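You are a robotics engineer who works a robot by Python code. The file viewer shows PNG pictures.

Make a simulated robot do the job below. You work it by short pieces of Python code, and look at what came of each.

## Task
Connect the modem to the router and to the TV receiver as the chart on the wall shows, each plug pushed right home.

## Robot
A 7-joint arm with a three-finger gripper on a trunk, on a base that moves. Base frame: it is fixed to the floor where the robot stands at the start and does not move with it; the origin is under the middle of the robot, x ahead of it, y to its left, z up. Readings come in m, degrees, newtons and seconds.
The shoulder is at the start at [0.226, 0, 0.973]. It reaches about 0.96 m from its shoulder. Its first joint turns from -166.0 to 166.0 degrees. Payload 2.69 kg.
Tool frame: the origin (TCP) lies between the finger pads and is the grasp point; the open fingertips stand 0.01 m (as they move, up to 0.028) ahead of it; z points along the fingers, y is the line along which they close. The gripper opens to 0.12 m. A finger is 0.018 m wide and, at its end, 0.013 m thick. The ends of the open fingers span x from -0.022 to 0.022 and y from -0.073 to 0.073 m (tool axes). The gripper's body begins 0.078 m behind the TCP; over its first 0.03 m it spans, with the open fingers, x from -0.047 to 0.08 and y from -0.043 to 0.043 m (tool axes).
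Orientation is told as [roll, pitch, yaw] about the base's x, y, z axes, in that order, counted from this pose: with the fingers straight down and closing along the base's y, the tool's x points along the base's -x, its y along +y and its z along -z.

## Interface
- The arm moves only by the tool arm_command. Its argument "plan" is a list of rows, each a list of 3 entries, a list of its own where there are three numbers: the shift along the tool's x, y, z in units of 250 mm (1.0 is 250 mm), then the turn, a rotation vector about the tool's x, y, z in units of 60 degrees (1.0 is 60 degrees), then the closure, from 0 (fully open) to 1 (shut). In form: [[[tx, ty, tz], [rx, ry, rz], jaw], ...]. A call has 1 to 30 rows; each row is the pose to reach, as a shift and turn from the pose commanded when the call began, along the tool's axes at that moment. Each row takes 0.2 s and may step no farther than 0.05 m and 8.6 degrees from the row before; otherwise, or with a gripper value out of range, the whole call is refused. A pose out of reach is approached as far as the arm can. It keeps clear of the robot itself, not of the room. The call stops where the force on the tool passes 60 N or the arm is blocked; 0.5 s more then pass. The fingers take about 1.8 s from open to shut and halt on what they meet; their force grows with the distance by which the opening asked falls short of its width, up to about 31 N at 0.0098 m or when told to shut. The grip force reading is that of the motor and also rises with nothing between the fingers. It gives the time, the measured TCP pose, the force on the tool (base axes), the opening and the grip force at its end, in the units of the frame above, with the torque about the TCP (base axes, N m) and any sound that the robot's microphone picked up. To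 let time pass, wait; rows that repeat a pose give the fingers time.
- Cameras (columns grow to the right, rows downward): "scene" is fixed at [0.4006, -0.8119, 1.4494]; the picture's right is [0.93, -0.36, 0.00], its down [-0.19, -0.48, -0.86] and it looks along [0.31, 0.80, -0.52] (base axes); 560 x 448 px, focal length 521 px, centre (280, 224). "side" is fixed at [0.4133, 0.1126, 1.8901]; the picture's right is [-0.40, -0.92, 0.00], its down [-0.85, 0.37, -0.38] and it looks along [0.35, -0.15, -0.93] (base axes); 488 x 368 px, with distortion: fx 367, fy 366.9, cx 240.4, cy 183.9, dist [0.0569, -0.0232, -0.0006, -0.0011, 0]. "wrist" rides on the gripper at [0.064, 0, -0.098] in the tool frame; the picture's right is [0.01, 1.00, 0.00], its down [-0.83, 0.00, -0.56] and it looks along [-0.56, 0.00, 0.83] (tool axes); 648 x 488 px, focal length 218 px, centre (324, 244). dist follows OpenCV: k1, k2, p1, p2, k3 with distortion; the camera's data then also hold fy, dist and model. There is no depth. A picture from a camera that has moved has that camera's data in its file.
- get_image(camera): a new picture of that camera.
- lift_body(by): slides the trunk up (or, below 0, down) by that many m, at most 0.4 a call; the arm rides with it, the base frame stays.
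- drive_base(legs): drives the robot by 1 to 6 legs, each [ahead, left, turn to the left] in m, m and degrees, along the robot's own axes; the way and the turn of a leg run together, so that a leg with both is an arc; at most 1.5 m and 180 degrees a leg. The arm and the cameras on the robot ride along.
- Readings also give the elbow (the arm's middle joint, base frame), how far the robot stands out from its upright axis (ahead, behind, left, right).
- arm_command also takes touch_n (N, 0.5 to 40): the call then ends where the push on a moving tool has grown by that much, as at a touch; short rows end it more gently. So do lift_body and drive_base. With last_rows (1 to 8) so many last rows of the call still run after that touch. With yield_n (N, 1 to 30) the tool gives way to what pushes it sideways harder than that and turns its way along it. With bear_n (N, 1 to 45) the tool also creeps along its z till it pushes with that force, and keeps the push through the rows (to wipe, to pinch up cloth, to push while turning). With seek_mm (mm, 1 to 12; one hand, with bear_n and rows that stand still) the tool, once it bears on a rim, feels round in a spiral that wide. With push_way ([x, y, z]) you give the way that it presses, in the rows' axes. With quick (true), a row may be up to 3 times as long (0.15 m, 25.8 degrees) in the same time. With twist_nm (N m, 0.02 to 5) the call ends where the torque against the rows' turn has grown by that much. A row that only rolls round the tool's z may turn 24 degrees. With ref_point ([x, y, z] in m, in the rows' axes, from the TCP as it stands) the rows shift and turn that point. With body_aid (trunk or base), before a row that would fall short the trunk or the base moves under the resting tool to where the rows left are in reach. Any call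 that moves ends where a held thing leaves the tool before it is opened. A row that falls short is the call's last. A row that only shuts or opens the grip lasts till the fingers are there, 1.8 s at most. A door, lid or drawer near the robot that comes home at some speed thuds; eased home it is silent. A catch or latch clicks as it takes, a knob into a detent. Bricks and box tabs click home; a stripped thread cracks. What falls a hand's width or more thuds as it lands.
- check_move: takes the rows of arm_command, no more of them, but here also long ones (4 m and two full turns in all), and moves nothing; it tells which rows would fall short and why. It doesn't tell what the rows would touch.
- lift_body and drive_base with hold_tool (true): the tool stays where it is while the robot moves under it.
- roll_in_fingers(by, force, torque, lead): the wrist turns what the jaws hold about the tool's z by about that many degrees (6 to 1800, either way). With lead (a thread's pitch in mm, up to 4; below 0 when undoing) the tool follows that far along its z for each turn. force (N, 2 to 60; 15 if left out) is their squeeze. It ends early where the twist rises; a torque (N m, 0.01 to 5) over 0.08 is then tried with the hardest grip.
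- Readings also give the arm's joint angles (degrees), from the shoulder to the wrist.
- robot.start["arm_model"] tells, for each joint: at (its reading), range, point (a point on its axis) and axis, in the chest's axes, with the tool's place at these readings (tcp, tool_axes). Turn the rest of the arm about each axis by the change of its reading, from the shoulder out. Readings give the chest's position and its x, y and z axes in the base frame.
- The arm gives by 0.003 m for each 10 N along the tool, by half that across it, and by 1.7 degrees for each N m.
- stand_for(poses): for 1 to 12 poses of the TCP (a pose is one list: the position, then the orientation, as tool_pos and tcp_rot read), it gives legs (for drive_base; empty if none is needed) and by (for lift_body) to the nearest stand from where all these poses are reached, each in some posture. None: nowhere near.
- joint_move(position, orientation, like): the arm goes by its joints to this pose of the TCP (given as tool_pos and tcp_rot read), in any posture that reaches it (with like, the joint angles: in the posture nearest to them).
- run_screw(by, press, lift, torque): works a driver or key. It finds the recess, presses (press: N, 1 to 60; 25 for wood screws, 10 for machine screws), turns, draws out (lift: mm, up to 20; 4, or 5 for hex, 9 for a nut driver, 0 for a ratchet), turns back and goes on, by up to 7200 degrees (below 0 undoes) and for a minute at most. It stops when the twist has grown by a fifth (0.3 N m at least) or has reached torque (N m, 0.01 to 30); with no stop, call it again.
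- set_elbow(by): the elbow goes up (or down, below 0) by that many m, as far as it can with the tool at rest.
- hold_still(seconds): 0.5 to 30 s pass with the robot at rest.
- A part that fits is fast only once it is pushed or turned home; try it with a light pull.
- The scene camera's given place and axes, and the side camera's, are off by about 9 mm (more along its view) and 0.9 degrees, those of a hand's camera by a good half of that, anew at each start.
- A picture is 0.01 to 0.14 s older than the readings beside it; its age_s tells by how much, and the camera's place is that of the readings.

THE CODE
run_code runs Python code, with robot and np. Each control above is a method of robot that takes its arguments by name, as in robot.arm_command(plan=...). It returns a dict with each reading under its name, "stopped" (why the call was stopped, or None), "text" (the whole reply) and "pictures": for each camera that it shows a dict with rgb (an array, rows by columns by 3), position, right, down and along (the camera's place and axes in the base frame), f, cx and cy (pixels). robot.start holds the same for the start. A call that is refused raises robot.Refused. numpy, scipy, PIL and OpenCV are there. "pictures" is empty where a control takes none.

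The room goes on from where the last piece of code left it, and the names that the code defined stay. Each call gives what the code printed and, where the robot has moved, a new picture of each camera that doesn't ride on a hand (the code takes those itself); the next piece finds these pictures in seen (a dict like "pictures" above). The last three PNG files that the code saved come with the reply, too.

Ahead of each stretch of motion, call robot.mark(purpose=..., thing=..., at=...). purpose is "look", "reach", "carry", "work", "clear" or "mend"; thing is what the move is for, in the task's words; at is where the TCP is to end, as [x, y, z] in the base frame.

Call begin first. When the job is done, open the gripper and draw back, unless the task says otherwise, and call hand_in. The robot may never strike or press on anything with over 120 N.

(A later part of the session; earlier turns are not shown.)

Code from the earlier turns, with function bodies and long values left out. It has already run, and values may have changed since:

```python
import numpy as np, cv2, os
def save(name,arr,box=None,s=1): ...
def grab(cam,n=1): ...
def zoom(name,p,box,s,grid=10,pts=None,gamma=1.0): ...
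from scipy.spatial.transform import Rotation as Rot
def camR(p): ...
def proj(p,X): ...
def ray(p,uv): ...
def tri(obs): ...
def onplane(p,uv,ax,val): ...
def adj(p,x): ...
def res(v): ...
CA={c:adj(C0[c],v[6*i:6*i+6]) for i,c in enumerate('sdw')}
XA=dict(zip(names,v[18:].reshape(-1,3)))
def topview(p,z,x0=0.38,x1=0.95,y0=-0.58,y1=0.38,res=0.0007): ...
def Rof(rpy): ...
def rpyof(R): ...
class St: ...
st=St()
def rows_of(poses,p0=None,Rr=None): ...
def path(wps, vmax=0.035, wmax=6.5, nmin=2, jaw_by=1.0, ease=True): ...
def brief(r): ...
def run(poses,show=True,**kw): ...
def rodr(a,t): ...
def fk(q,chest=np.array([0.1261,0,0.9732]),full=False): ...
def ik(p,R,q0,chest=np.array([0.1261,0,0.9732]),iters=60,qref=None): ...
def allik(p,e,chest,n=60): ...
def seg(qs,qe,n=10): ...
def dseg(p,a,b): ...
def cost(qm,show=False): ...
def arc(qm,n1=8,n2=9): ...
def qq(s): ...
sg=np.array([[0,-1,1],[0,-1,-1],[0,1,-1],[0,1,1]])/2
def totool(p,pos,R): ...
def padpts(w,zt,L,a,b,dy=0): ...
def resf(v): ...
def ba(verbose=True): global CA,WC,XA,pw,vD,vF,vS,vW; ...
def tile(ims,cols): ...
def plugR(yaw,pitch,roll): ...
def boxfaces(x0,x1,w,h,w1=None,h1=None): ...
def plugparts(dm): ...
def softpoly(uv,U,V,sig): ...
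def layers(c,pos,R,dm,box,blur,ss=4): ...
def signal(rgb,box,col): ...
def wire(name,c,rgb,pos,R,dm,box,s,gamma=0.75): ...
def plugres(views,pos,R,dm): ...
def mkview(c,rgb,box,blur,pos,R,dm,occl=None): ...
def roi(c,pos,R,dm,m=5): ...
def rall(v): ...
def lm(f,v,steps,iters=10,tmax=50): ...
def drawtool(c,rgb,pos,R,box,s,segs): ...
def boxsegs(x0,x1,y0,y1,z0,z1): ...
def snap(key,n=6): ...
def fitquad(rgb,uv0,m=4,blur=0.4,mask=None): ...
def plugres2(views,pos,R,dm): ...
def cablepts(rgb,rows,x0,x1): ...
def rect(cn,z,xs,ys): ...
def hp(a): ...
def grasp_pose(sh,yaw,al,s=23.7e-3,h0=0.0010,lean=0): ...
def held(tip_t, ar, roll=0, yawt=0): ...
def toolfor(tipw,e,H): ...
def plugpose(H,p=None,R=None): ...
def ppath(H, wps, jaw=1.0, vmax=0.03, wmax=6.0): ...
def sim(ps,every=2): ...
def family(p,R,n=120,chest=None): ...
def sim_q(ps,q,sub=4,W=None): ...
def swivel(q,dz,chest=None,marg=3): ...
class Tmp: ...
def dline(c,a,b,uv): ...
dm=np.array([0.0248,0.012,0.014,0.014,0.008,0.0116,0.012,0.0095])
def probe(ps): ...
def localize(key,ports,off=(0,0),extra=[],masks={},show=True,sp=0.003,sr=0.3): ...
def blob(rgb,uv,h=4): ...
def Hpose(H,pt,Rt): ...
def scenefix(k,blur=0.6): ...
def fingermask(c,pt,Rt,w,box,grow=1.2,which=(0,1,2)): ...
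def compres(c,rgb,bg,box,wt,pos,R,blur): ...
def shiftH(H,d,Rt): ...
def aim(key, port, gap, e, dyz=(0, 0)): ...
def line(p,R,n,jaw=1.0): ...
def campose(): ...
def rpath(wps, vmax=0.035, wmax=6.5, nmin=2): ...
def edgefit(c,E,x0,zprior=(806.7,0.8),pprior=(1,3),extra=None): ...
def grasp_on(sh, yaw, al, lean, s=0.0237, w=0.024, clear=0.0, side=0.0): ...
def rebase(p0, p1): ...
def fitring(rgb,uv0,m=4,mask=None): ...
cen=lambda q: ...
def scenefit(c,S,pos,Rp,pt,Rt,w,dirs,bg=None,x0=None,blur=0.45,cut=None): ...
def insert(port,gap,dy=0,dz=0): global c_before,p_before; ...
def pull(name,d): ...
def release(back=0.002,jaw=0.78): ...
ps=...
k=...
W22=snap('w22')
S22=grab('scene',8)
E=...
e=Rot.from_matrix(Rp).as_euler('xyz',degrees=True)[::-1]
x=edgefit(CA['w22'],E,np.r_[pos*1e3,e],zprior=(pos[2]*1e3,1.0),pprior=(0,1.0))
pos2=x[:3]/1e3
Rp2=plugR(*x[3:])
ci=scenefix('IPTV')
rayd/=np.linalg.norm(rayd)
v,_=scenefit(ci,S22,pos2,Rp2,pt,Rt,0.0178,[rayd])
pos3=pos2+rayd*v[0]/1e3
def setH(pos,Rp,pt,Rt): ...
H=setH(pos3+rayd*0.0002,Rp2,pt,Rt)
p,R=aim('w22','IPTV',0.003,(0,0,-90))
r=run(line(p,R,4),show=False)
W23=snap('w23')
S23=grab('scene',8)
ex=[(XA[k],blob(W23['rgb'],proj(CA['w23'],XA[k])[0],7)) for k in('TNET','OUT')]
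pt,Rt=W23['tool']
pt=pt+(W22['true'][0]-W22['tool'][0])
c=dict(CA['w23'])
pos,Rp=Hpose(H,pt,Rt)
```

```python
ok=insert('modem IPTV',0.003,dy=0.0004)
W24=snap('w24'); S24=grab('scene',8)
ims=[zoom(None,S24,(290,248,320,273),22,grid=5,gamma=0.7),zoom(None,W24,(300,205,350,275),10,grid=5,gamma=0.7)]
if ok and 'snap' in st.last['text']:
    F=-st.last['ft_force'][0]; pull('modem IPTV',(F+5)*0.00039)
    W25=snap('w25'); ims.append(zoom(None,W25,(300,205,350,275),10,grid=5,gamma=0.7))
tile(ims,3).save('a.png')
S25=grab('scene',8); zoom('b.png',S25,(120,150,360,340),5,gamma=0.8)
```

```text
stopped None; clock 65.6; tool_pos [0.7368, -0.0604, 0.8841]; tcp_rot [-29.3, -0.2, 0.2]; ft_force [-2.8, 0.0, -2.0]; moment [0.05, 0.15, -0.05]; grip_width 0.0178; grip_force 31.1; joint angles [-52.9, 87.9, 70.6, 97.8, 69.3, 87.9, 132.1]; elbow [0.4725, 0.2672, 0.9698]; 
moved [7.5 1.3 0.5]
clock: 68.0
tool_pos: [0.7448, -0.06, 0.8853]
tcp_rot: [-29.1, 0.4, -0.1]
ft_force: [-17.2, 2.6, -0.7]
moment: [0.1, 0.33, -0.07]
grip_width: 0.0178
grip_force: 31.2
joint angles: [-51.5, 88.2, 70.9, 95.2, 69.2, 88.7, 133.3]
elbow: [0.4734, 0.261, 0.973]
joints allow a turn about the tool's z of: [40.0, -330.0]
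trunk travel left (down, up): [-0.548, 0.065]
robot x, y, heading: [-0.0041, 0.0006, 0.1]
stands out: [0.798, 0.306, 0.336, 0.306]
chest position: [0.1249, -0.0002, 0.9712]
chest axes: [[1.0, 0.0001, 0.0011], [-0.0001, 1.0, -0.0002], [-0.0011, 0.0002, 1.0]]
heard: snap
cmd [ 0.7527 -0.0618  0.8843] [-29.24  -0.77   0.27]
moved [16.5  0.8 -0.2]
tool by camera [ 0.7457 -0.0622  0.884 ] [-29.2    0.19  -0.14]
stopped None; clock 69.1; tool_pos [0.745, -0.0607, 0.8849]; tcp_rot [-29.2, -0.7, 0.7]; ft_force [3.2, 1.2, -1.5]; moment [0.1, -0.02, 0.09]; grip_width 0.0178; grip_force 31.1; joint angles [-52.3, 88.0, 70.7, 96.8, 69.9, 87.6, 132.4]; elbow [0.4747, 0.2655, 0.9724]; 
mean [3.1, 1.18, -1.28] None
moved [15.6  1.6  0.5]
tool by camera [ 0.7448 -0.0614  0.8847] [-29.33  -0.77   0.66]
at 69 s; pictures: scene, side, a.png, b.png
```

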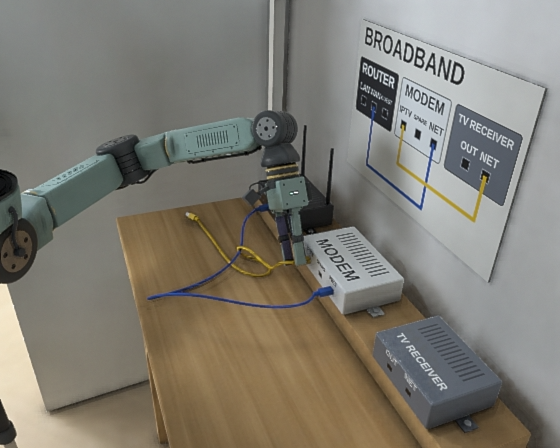

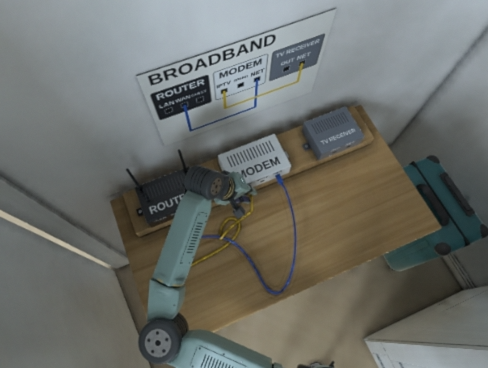

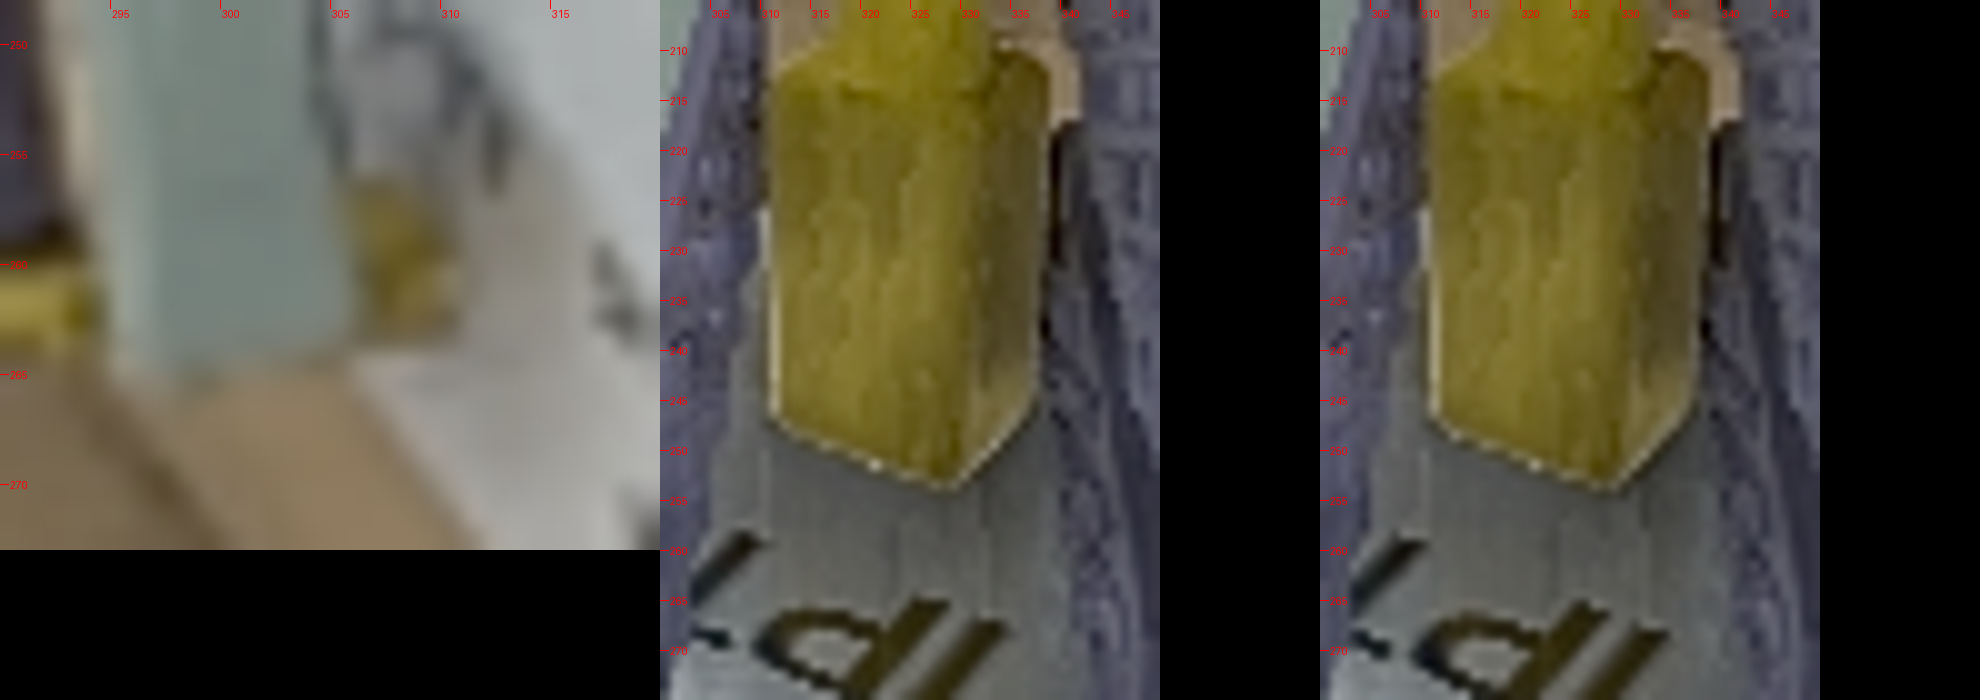

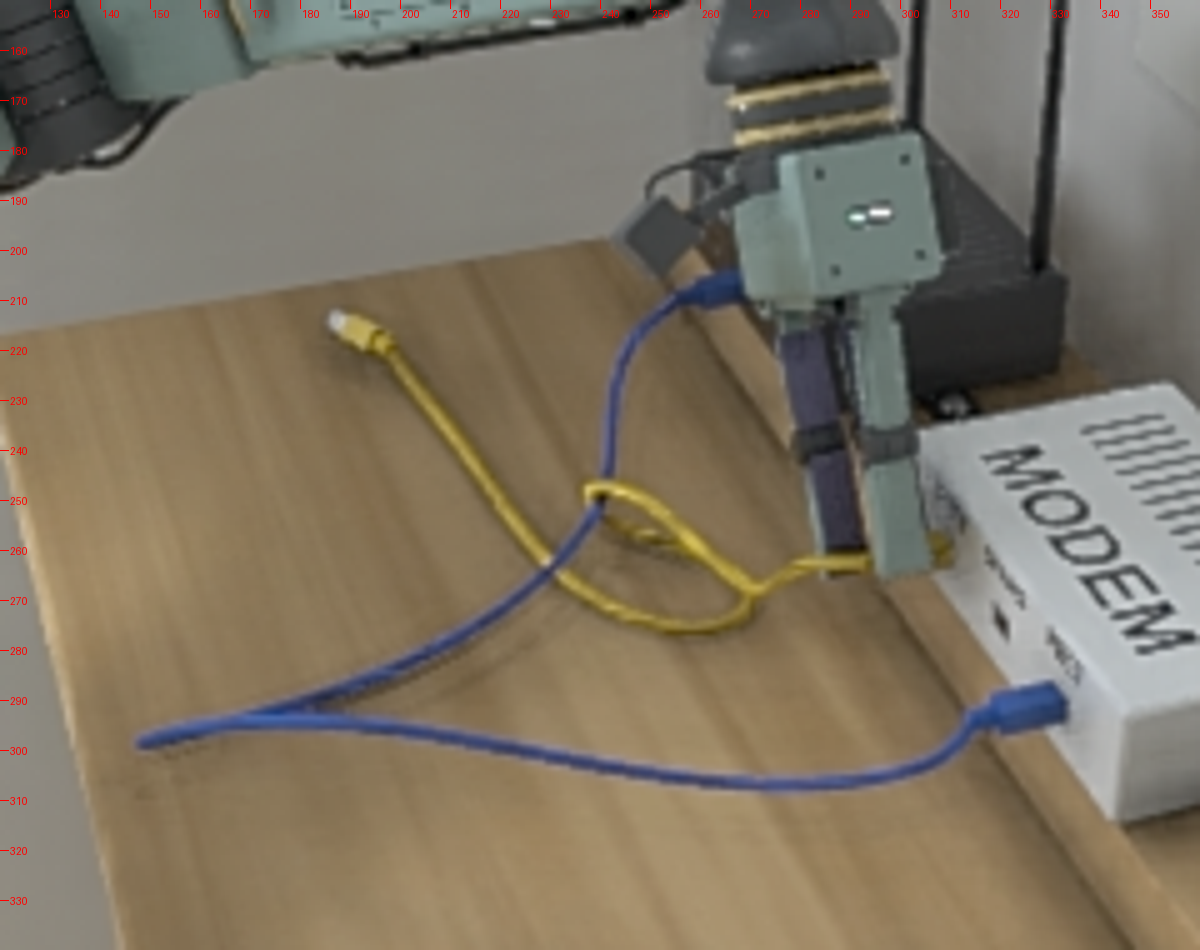

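```python
posA=np.array([0.609,0.262,0.807]); out=[]
for r0 in(-75,-50,-25):
    e0=[110,2,r0]; V=[mkview(CA['s'],S25['rgb'],roi(CA['s'],posA,plugR(*e0),dm),0.45,posA,plugR(*e0),dm)]
    f=lambda v: plugres(V,np.r_[v[:2]/1e3,0.807],plugR(v[2],2,v[3]),dm)
    v,cst=lm(f,np.r_[posA[:2]*1e3,110,r0],[.1,.1,.5,.5]); out.append((round(cst),np.round(v,1).tolist()))
print(sorted(out)); v=sorted(out)[0][1]
wire('c.png',CA['s'],S25['rgb'],np.r_[np.array(v[:2])/1e3,0.807],plugR(v[2],2,v[3]),dm,(178,203,208,228),22)
pg,Rg,d=grasp_on([v[0]/1e3,v[1]/1e3,0.807],v[2],2,12,side=0.0005,clear=0.001); print(pg,d)
rel_=release(0.0012,0.76); ch=np.array(st.last['chest position']); qn=np.array(st.last['joint angles'],float)
with Tmp(*rel_[-1][:2]):
    j=st.jaw; st.jaw=0.76
    ps=rpath([(np.array([0.705,0.0,0.945]),Rof((-18,-2,25)),0.78),(np.array([0.650,0.17,0.935]),Rof((2,-2,80)),0.80),(pg-Rg[:,2]*0.04,Rg,0.80)],wmax=7.5,vmax=0.04); st.jaw=j
o=sim_q(rel_+ps,qn,2); print(len(ps),all(x[1] for x in o),np.round(o[-1][0]),np.round(fk(o[-1][0],ch,True)[2][3],3))
c=robot.check_move(plan=rows_of(rel_[3:]+ps+[(pg,Rg,0.8)])); print(c['text'])
```

```text
[(97, [610.0, 258.3, 109.0, -63.2]), (98, [610.0, 258.3, 108.9, -63.4]), (112, [608.8, 255.8, 116.4, -35.4])]
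[0.62249537 0.23662208 0.83176954] 0.003067933418614024
18 True [-79. 108.  87.  97.  66. 101.  52.] [0.328 0.328 1.086]
every row is in reach
at 69 s; pictures: scene, side, c.png
```

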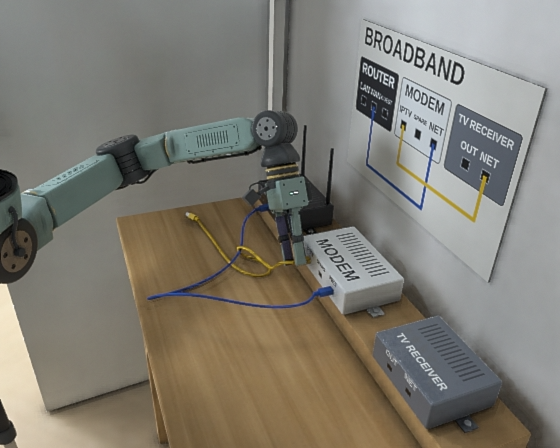

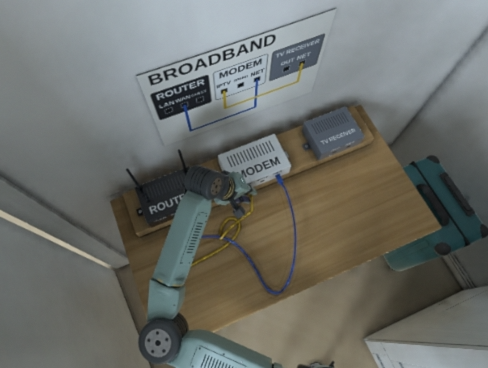

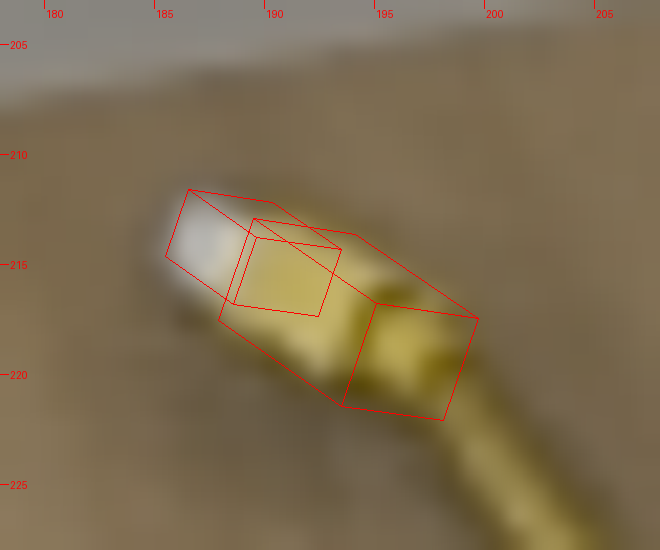

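```python
robot.mark(purpose='clear',thing='yellow plug in modem IPTV',at=rel_[-1][0].tolist())
r=run(rel_,show=False); brief(r)
robot.mark(purpose='reach',thing='yellow cable, second plug',at=pg.tolist())
r=run(ps)
W26=snap('w26'); S26=grab('scene',8)
save('a.png',W26['rgb'],s=2)
zoom('b.png',W26,(285,140,385,250),10,gamma=0.7,grid=5)
zoom('c.png',S26,(120,150,360,340),5,gamma=0.8)
```

```text
stopped None; clock 71.0; tool_pos [0.7393, -0.0482, 0.9097]; tcp_rot [-29.2, -0.8, 0.2]; ft_force [-0.1, 0.8, 0.1]; moment [-0.01, 0.0, 0.0]; grip_width 0.0283; grip_force 0.1; joint angles [-53.4, 89.6, 68.5, 96.2, 67.7, 90.0, 133.0]; elbow [0.4651, 0.2698, 0.9811]; 
clock: 75.1
tool_pos: [0.6293, 0.2367, 0.8714]
tcp_rot: [12.2, -2.2, 108.8]
ft_force: [0.1, -0.4, 0.4]
moment: [0.03, -0.01, 0.02]
grip_width: 0.0249
grip_force: 0.1
joint angles: [-78.8, 108.9, 87.7, 96.5, 65.3, 100.9, 52.3]
elbow: [0.3263, 0.3294, 1.0908]
joints allow a turn about the tool's z of: [120.0, -50.0]
trunk travel left (down, up): [-0.548, 0.065]
robot x, y, heading: [-0.004, 0.0006, 0.1]
stands out: [0.732, 0.306, 0.397, 0.306]
chest position: [0.1271, 0.0005, 0.9737]
chest axes: [[1.0, 0.0, 0.0], [0.0, 1.0, 0.0], [0.0, 0.0, 1.0]]
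cmd [0.6308 0.238  0.8709] [ 12.  -2. 109.]
tool by camera [0.629 0.239 0.872] [ 11.91  -2.13 108.85]
at 75 s; pictures: scene, side, a.png, b.png, c.png
```

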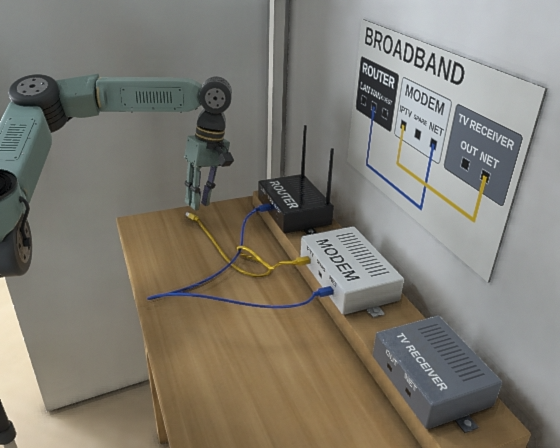

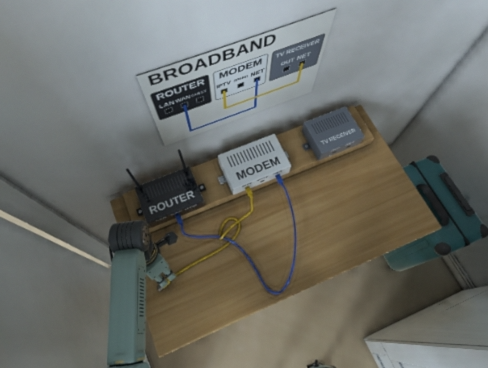

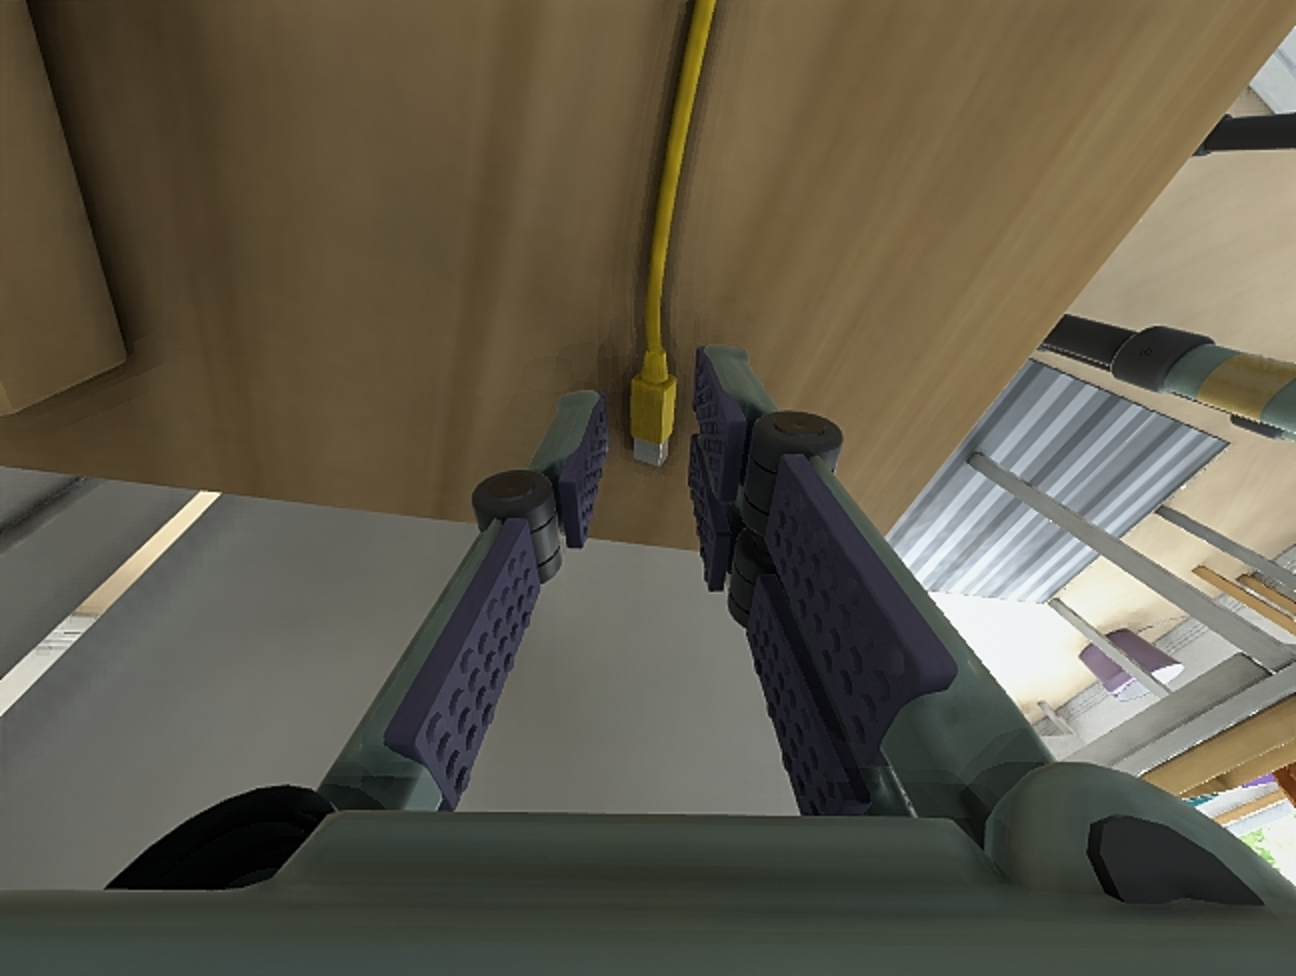

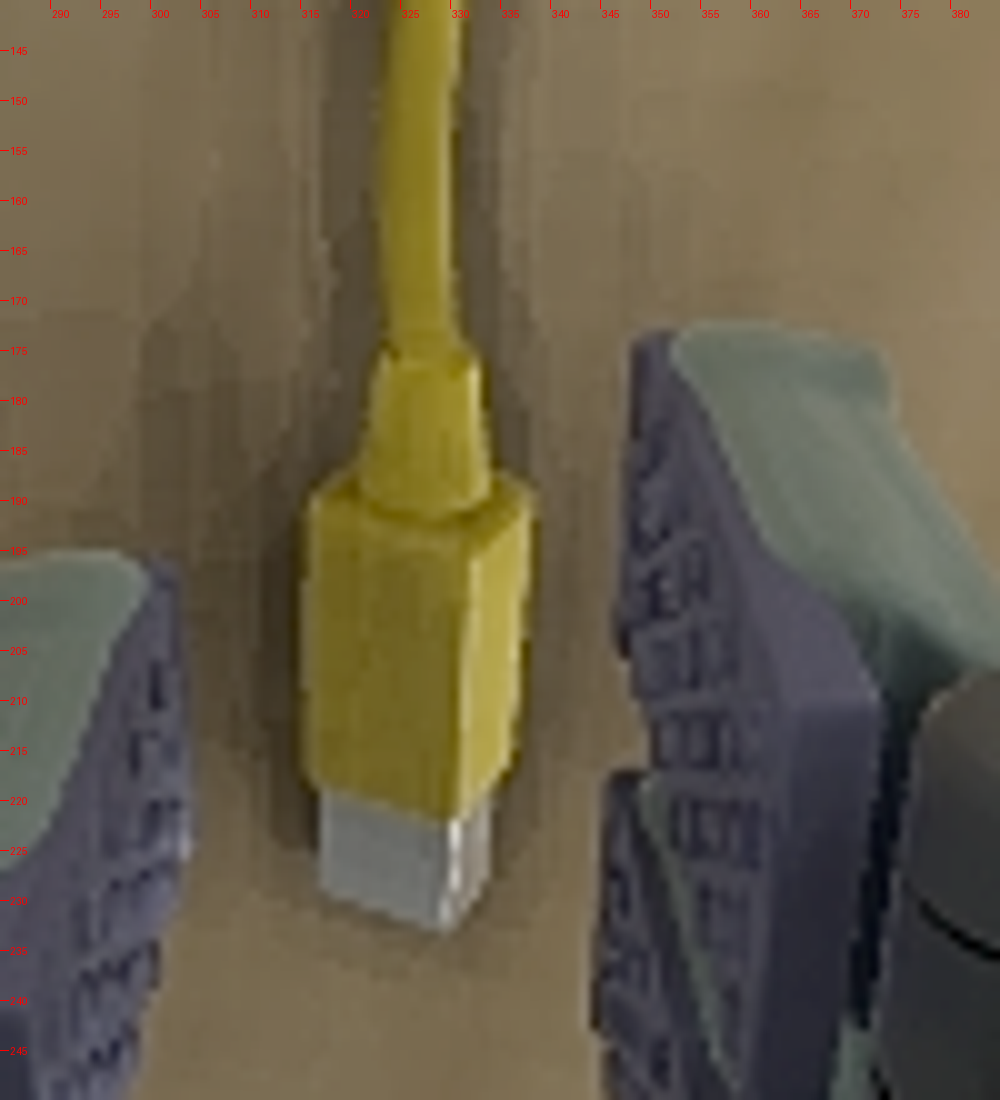

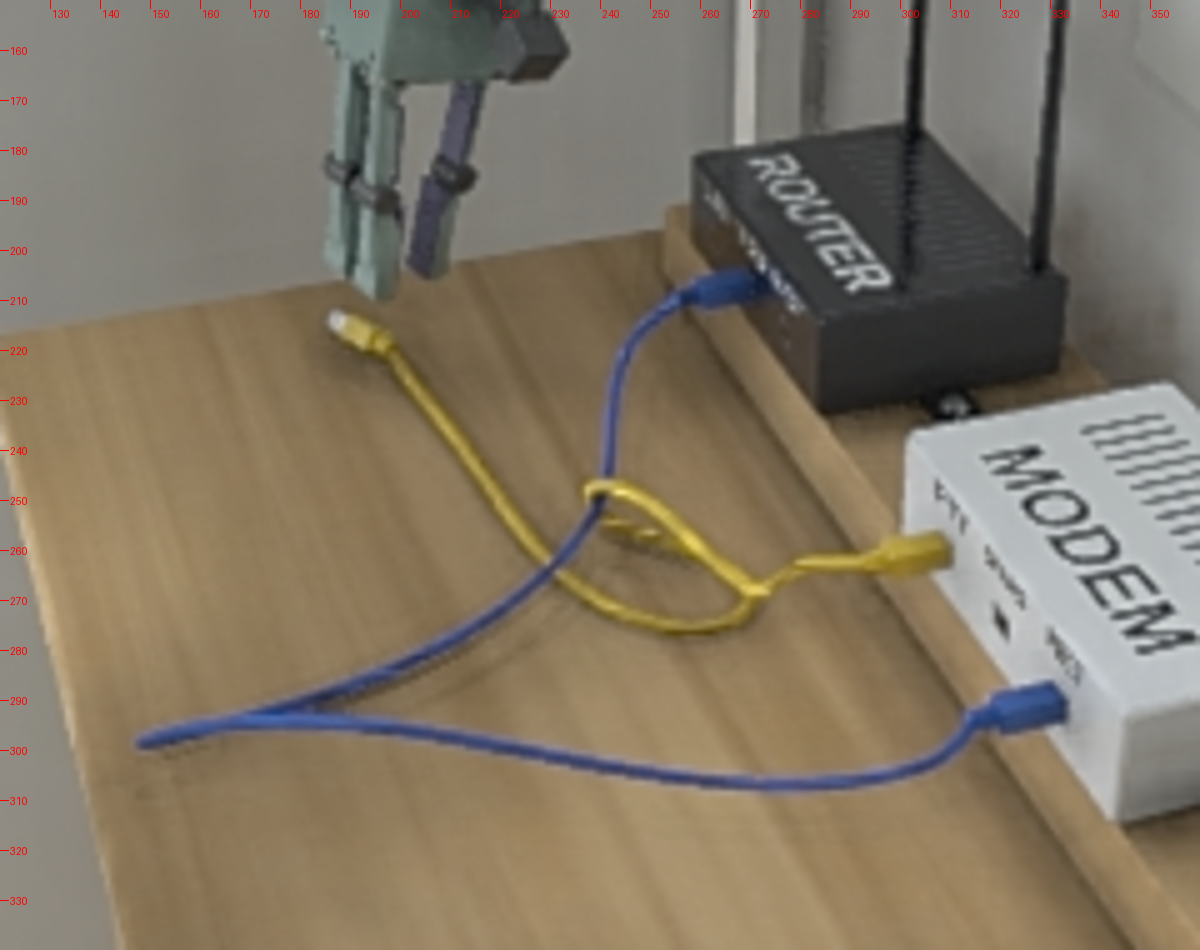

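```python
E=[('b',-1,-1,[(315.3,194),(315.2,215)]),('b',1,1,[(338.3,192),(336.7,214)]),('b',-1,1,[(331.5,198),(330.3,219)]),
   ('n',-1,-1,[(317,221),(316.8,227)]),('n',1,1,[(334.3,220),(333.8,227)]),('n',-1,1,[(330.2,223),(329.6,231)]),
   ('f',0,1,[(331,221.5),(335,217)]),('f',-1,0,[(318,219.2),(329,222)]),('r',-1,0,[(318,190.7),(330,193.7)])]
x2=edgefit(CA['w26'],E,[610,258,807,109,2,-55],zprior=(806.4,0.6),pprior=(3,4))
tile([wire(None,CA['w26'],W26['rgb'],x2[:3]/1e3,plugR(*x2[3:]),dm,(305,170,350,240),12),wire(None,CA['s'],S26['rgb'],x2[:3]/1e3,plugR(*x2[3:]),dm,(178,203,208,228),22)],2).save('a.png')
```

```text
[607.  258.6 806.7 109.1   6.6 -51.2] [-0.6 -0.8  1.2  1.7  0.1  0.1  0.3  0.8 -0.2 -0.3 -0.6 -0.1 -1.2 -0.7  1.7 -1.   0.7  0.2  0.6  0.9]
at 75 s; pictures: a.png
```

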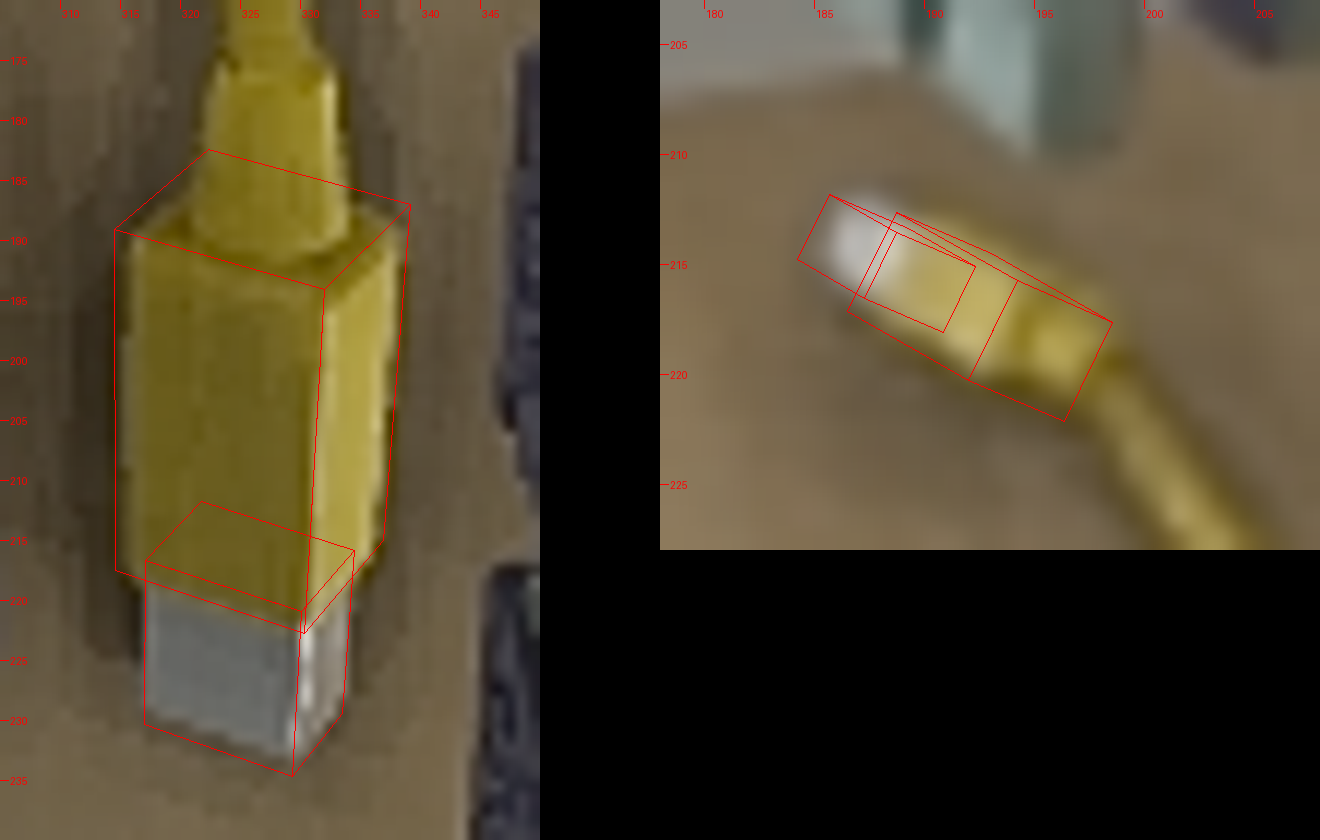

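```python
off=W26['tool'][0]-W26['cmd'][0]; print('off',off)
sh=x2[:3]/1e3+[0,0,0.0015]
pg,Rg,d=grasp_on(sh,x2[3],1,12,s=0.0242,side=0.0005,clear=0.0008); print(pg,d)
pgc=pg-off*[0.7,0.7,0]
robot.mark(purpose='reach',thing='yellow cable, second plug',at=pg.tolist())
ps=rpath([(pgc-Rg[:,2]*0.02,Rg,0.80),(pgc,Rg,0.80)],vmax=0.012)
r=run(ps+[(pgc,Rg,1.0)]*2,show=False); brief(r)
W27=snap('w27')
zoom('a.png',W27,(290,165,370,275),9,gamma=0.7,grid=5)
```

```text
off [-0.00176788  0.00095054  0.00116301]
[0.61920367 0.23674634 0.83142749] 0.0046978760784252985
stopped None; clock 77.7; tool_pos [0.6195, 0.2372, 0.8332]; tcp_rot [12.1, -1.1, 108.9]; ft_force [-0.8, -0.2, -0.2]; moment [-0.01, -0.01, 0.0]; grip_width 0.0144; grip_force 30.7; joint angles [-80.8, 105.8, 89.9, 100.5, 67.7, 97.5, 51.3]; elbow [0.3174, 0.3384, 1.0706]; 
tool by camera [0.6185 0.2354 0.8325] [ 12.    -1.18 108.79]
at 78 s; pictures: scene, side, a.png
```

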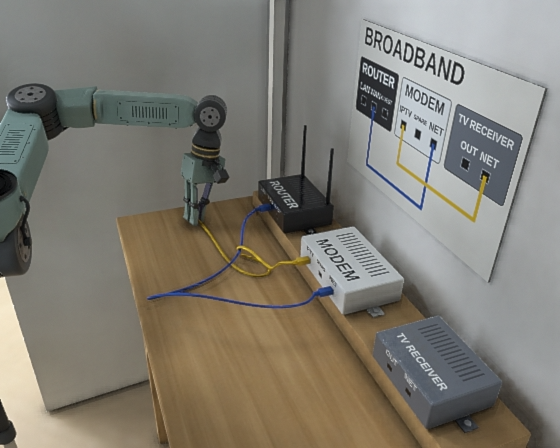

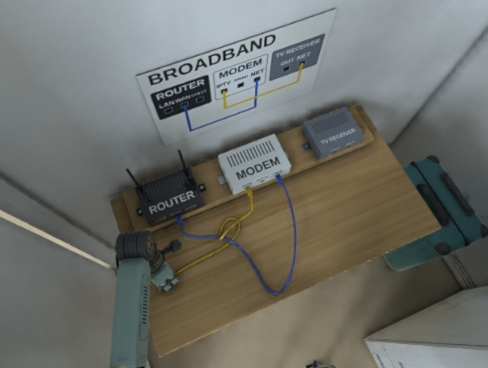

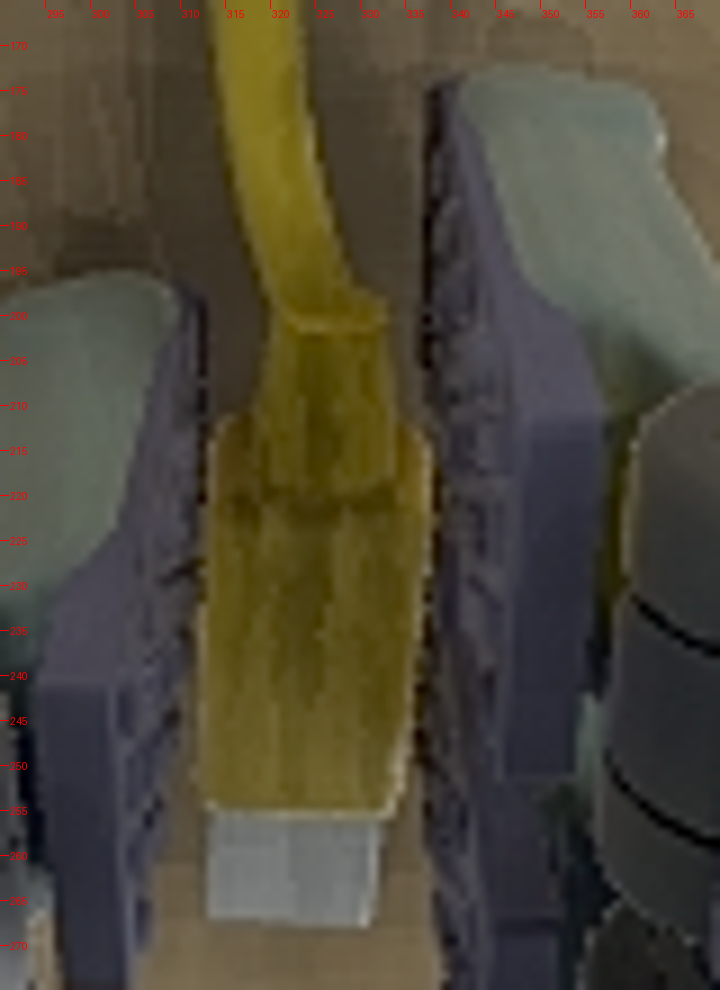

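```python
tr=[(274,274),(268,273.3),(255,274),(240,275.7),(220,277),(205,278.5),(192,281.5),(182,286),(177,291),(177.5,295.5),(183,301),(192,304),(203,304.5),(215,303),(230,298.5),(245,294),(258,289.5),(270,287.5),(280,286.7)]
Pp=np.array([onplane(CA['w'],u,2,0.802) for u in tr]); print('length',np.linalg.norm(np.diff(Pp,axis=0),axis=1).sum())
pt,Rt=W27['tool']
E=[('b',-1,-1,[(313,222),(312,252)]),('b',-1,1,[(338,222),(334.3,252)]),('n',-1,-1,[(313.2,257),(313,266)]),('n',-1,1,[(332.5,257),(331,266)]),
   ('f',-1,0,[(315,255.2),(332,255.5)]),('r',-1,0,[(316,222.5),(335,222.5)])]
x=edgefit(CA['w27'],E,[607,258,805,105,7,-78],zprior=(805.5,1.0),pprior=(7,3),extra=lambda pos,R:[(Rot.from_matrix(R).as_euler('xyz',degrees=True)[0]+77)/2])
H=setH(x[:3]/1e3,plugR(*x[3:]),pt,Rt); print(np.round(H[0]*1e3,1),plugpose(H))
ch=np.array(st.last['chest position']); qn=np.array(st.last['joint angles'],float)
ps=ppath(H,[((0.606,0.300,0.845),(103,4,-80)),((0.610,0.415,0.900),(98,-3,-86))],vmax=0.022)
o=sim_q(ps,qn,2); print(len(ps),all(x[1] for x in o),np.round(o[-1][0]),np.round(fk(o[-1][0],ch,True)[2],3))
print(robot.check_move(plan=rows_of(ps))['text'])
# the door's face at the hand's height, from its edge in the pictures
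for uv in [(365,57),(362,222)]: print('door',onplane(CA['w'],uv,2,0))
```

```text
length 0.545929889671718
[606.8 257.5 809.4 107.3   7.4 -78.6] [-1.5 -1.8  1.7  1.4  1.2  0.8 -2.  -0.5  0.9 -0.6  0.3 -1.   3.9  0.1 -0.8]
[-38.   -1.9  25.8] (array([0.6045125 , 0.27130009, 0.80645961]), array([107.59734049,   7.61467078, -78.59393301]))
10 True [-86. 112.  86.  90.  78. 101.  75.] [[0.227 0.    1.074]
 [0.227 0.    0.974]
 [0.233 0.1   1.015]
 [0.283 0.33  1.112]
 [0.4   0.352 1.133]
 [0.643 0.331 1.148]
 [0.636 0.344 1.08 ]]
every row is in reach
door [0.16166739 0.49966107 0.        ]
door [0.92085042 0.56199265 0.        ]
at 78 s; pictures: scene, side
```

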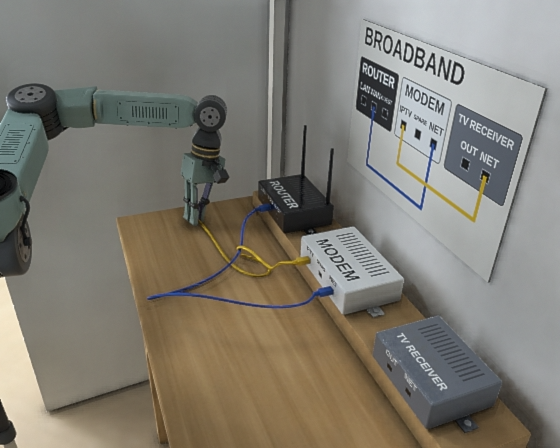

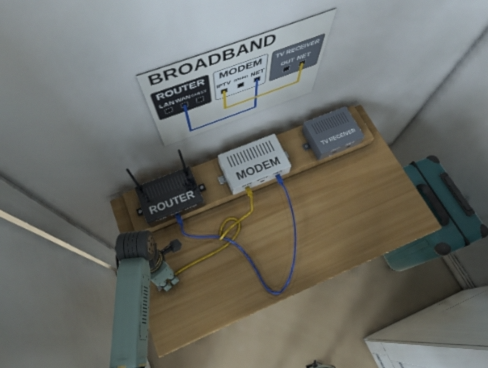

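```python
ps=ppath(H,[((0.606,0.300,0.840),(103,4,-80)),((0.612,0.418,0.885),(98,-3,-84))],vmax=0.022)
robot.mark(purpose='carry',thing='yellow cable, draw its slack from under the blue cable',at=ps[-1][0].tolist())
r=run(ps)
W28=snap('w28'); S28=grab('scene',8); D28=grab('side',6)
zoom('a.png',W28,(290,165,370,275),9,gamma=0.7,grid=5)
zoom('b.png',S28,(120,150,360,340),5,gamma=0.8)
zoom('c.png',D28,(130,170,320,310),6,gamma=0.7)
```

```text
clock: 80.2
tool_pos: [0.6195, 0.3767, 0.9045]
tcp_rot: [6.3, -11.9, 100.2]
ft_force: [0.7, -0.6, -0.1]
moment: [0.02, 0.01, 0.02]
grip_width: 0.0144
grip_force: 31.0
joint angles: [-84.4, 111.5, 88.3, 88.0, 78.4, 101.4, 76.0]
elbow: [0.2945, 0.3314, 1.1082]
joints allow a turn about the tool's z of: [90.0, -30.0]
trunk travel left (down, up): [-0.548, 0.065]
robot x, y, heading: [-0.004, 0.0006, 0.1]
stands out: [0.698, 0.306, 0.411, 0.306]
chest position: [0.1271, 0.0004, 0.9737]
chest axes: [[1.0, 0.0, 0.0001], [0.0, 1.0, 0.0001], [-0.0001, -0.0001, 1.0]]
cmd [0.6205 0.3764 0.9028] [  6.21 -11.43 100.33]
tool by camera [0.6195 0.3771 0.9043] [  6.19 -11.81 100.11]
at 80 s; pictures: scene, side, a.png, b.png, c.png
```

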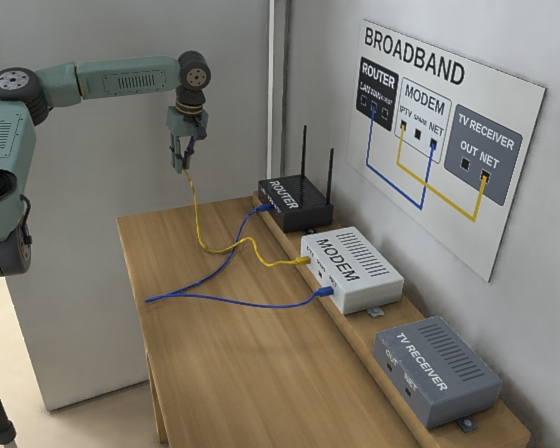

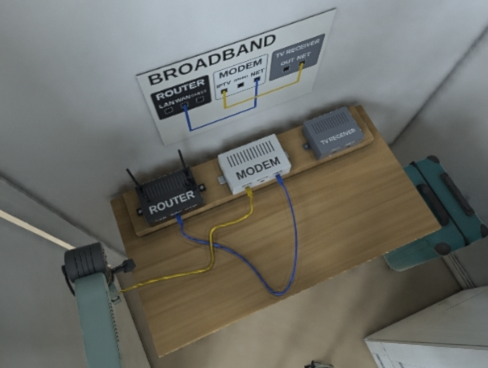

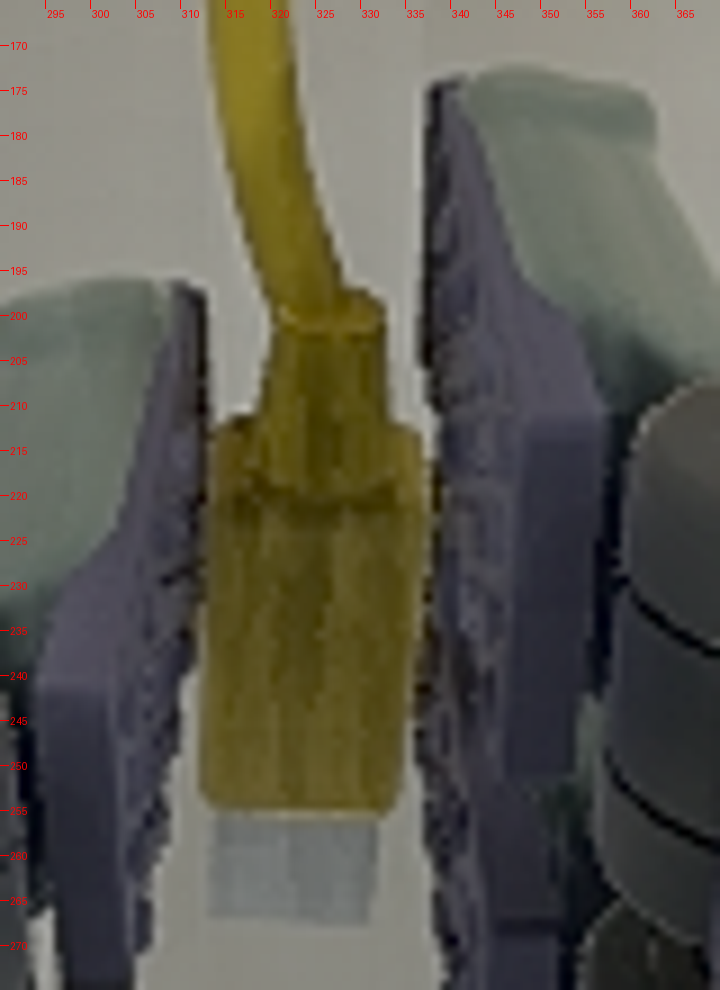

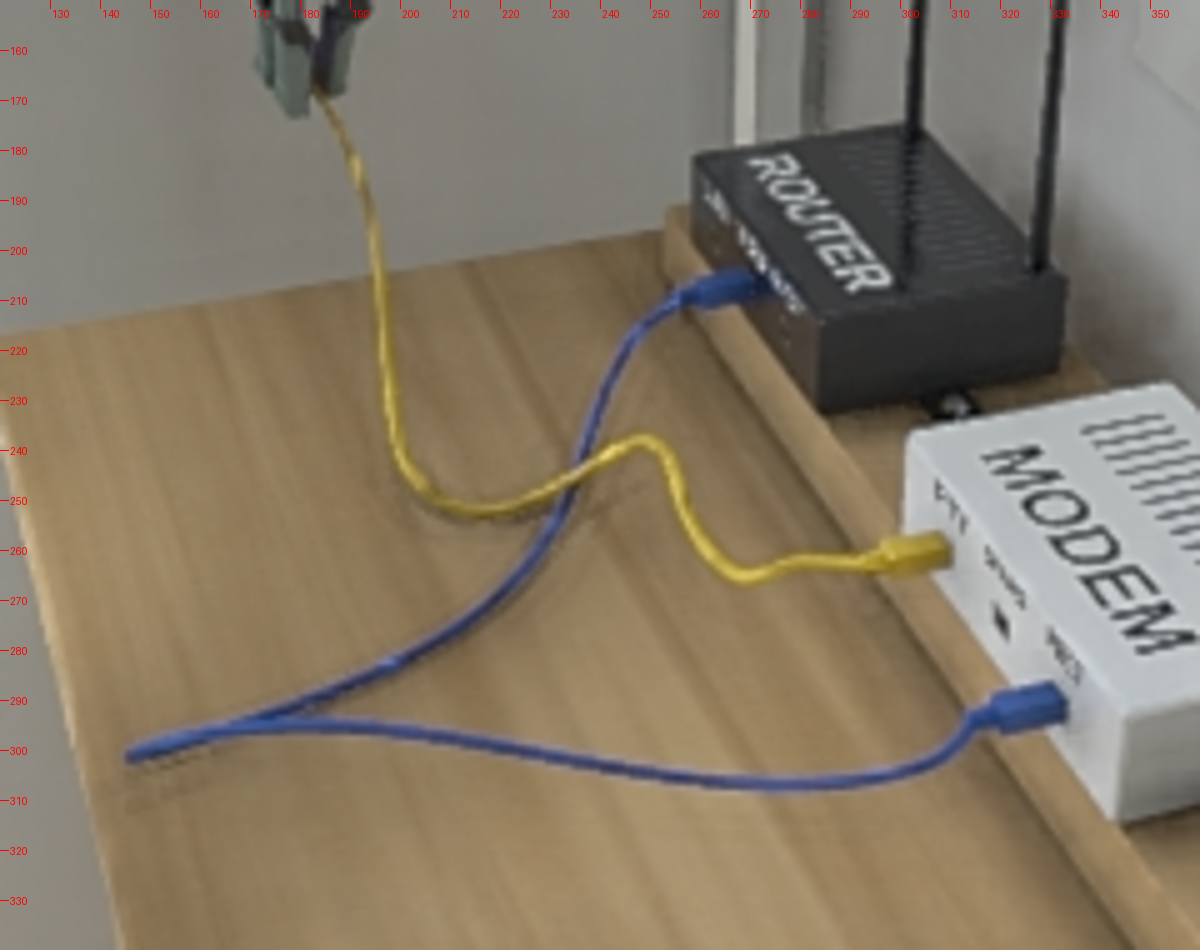

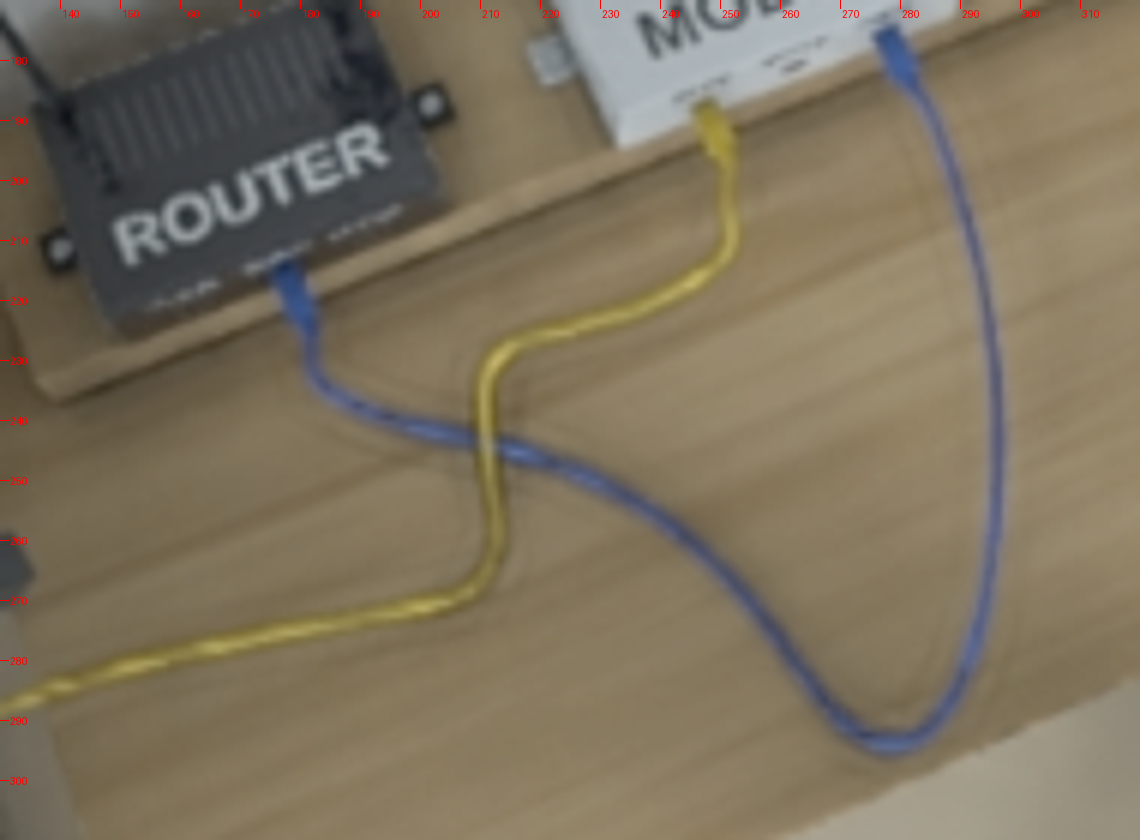

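```python
ch=np.array(st.last['chest position']); qn=np.array(st.last['joint angles'],float)
pre=(XA['TNET']+[-0.028,0,0],(0,0,-90))
ps=ppath(H,[((0.625,0.260,0.940),(80,0,-88)),((0.630,-0.02,0.970),(42,3,-90)),((0.680,-0.300,0.930),(10,2,-90)),pre],vmax=0.036)
o=sim_q(ps,qn,2); print(len(ps),all(x[1] for x in o),np.round(o[-1][0]),np.round(fk(o[-1][0],ch,True)[2][3],3),'min elbow',min(fk(x[0],ch,True)[2][3][2] for x in o))
print([np.round(x[0][[0,1,5]]).astype(int).tolist() for x in o])
pe,Re=toolfor(XA['TNET']+[0.022,0,0],(0,0,-90),H)
c=robot.check_move(plan=rows_of(ps+[(pe,Re,1.0)])); print(c['text'])
```

```text
27 True [  8. 111.  97.  71.  76.  89.  99.] [ 0.557 -0.079  1.099] min elbow 1.0993742248142342
[[-85, 112, 101], [-86, 113, 101], [-86, 114, 101], [-86, 114, 101], [-85, 115, 101], [-84, 116, 101], [-82, 116, 101], [-80, 117, 101], [-78, 117, 100], [-75, 118, 100], [-71, 119, 99], [-67, 119, 99], [-63, 120, 98], [-58, 121, 97], [-53, 122, 96], [-47, 123, 95], [-41, 123, 94], [-35, 123, 94], [-29, 123, 93], [-23, 122, 93], [-18, 121, 93], [-12, 120, 93], [-7, 118, 92], [-2, 116, 91], [2, 114, 91], [6, 112, 90], [8, 111, 89]]
every row is in reach
at 80 s; pictures: scene, side
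```

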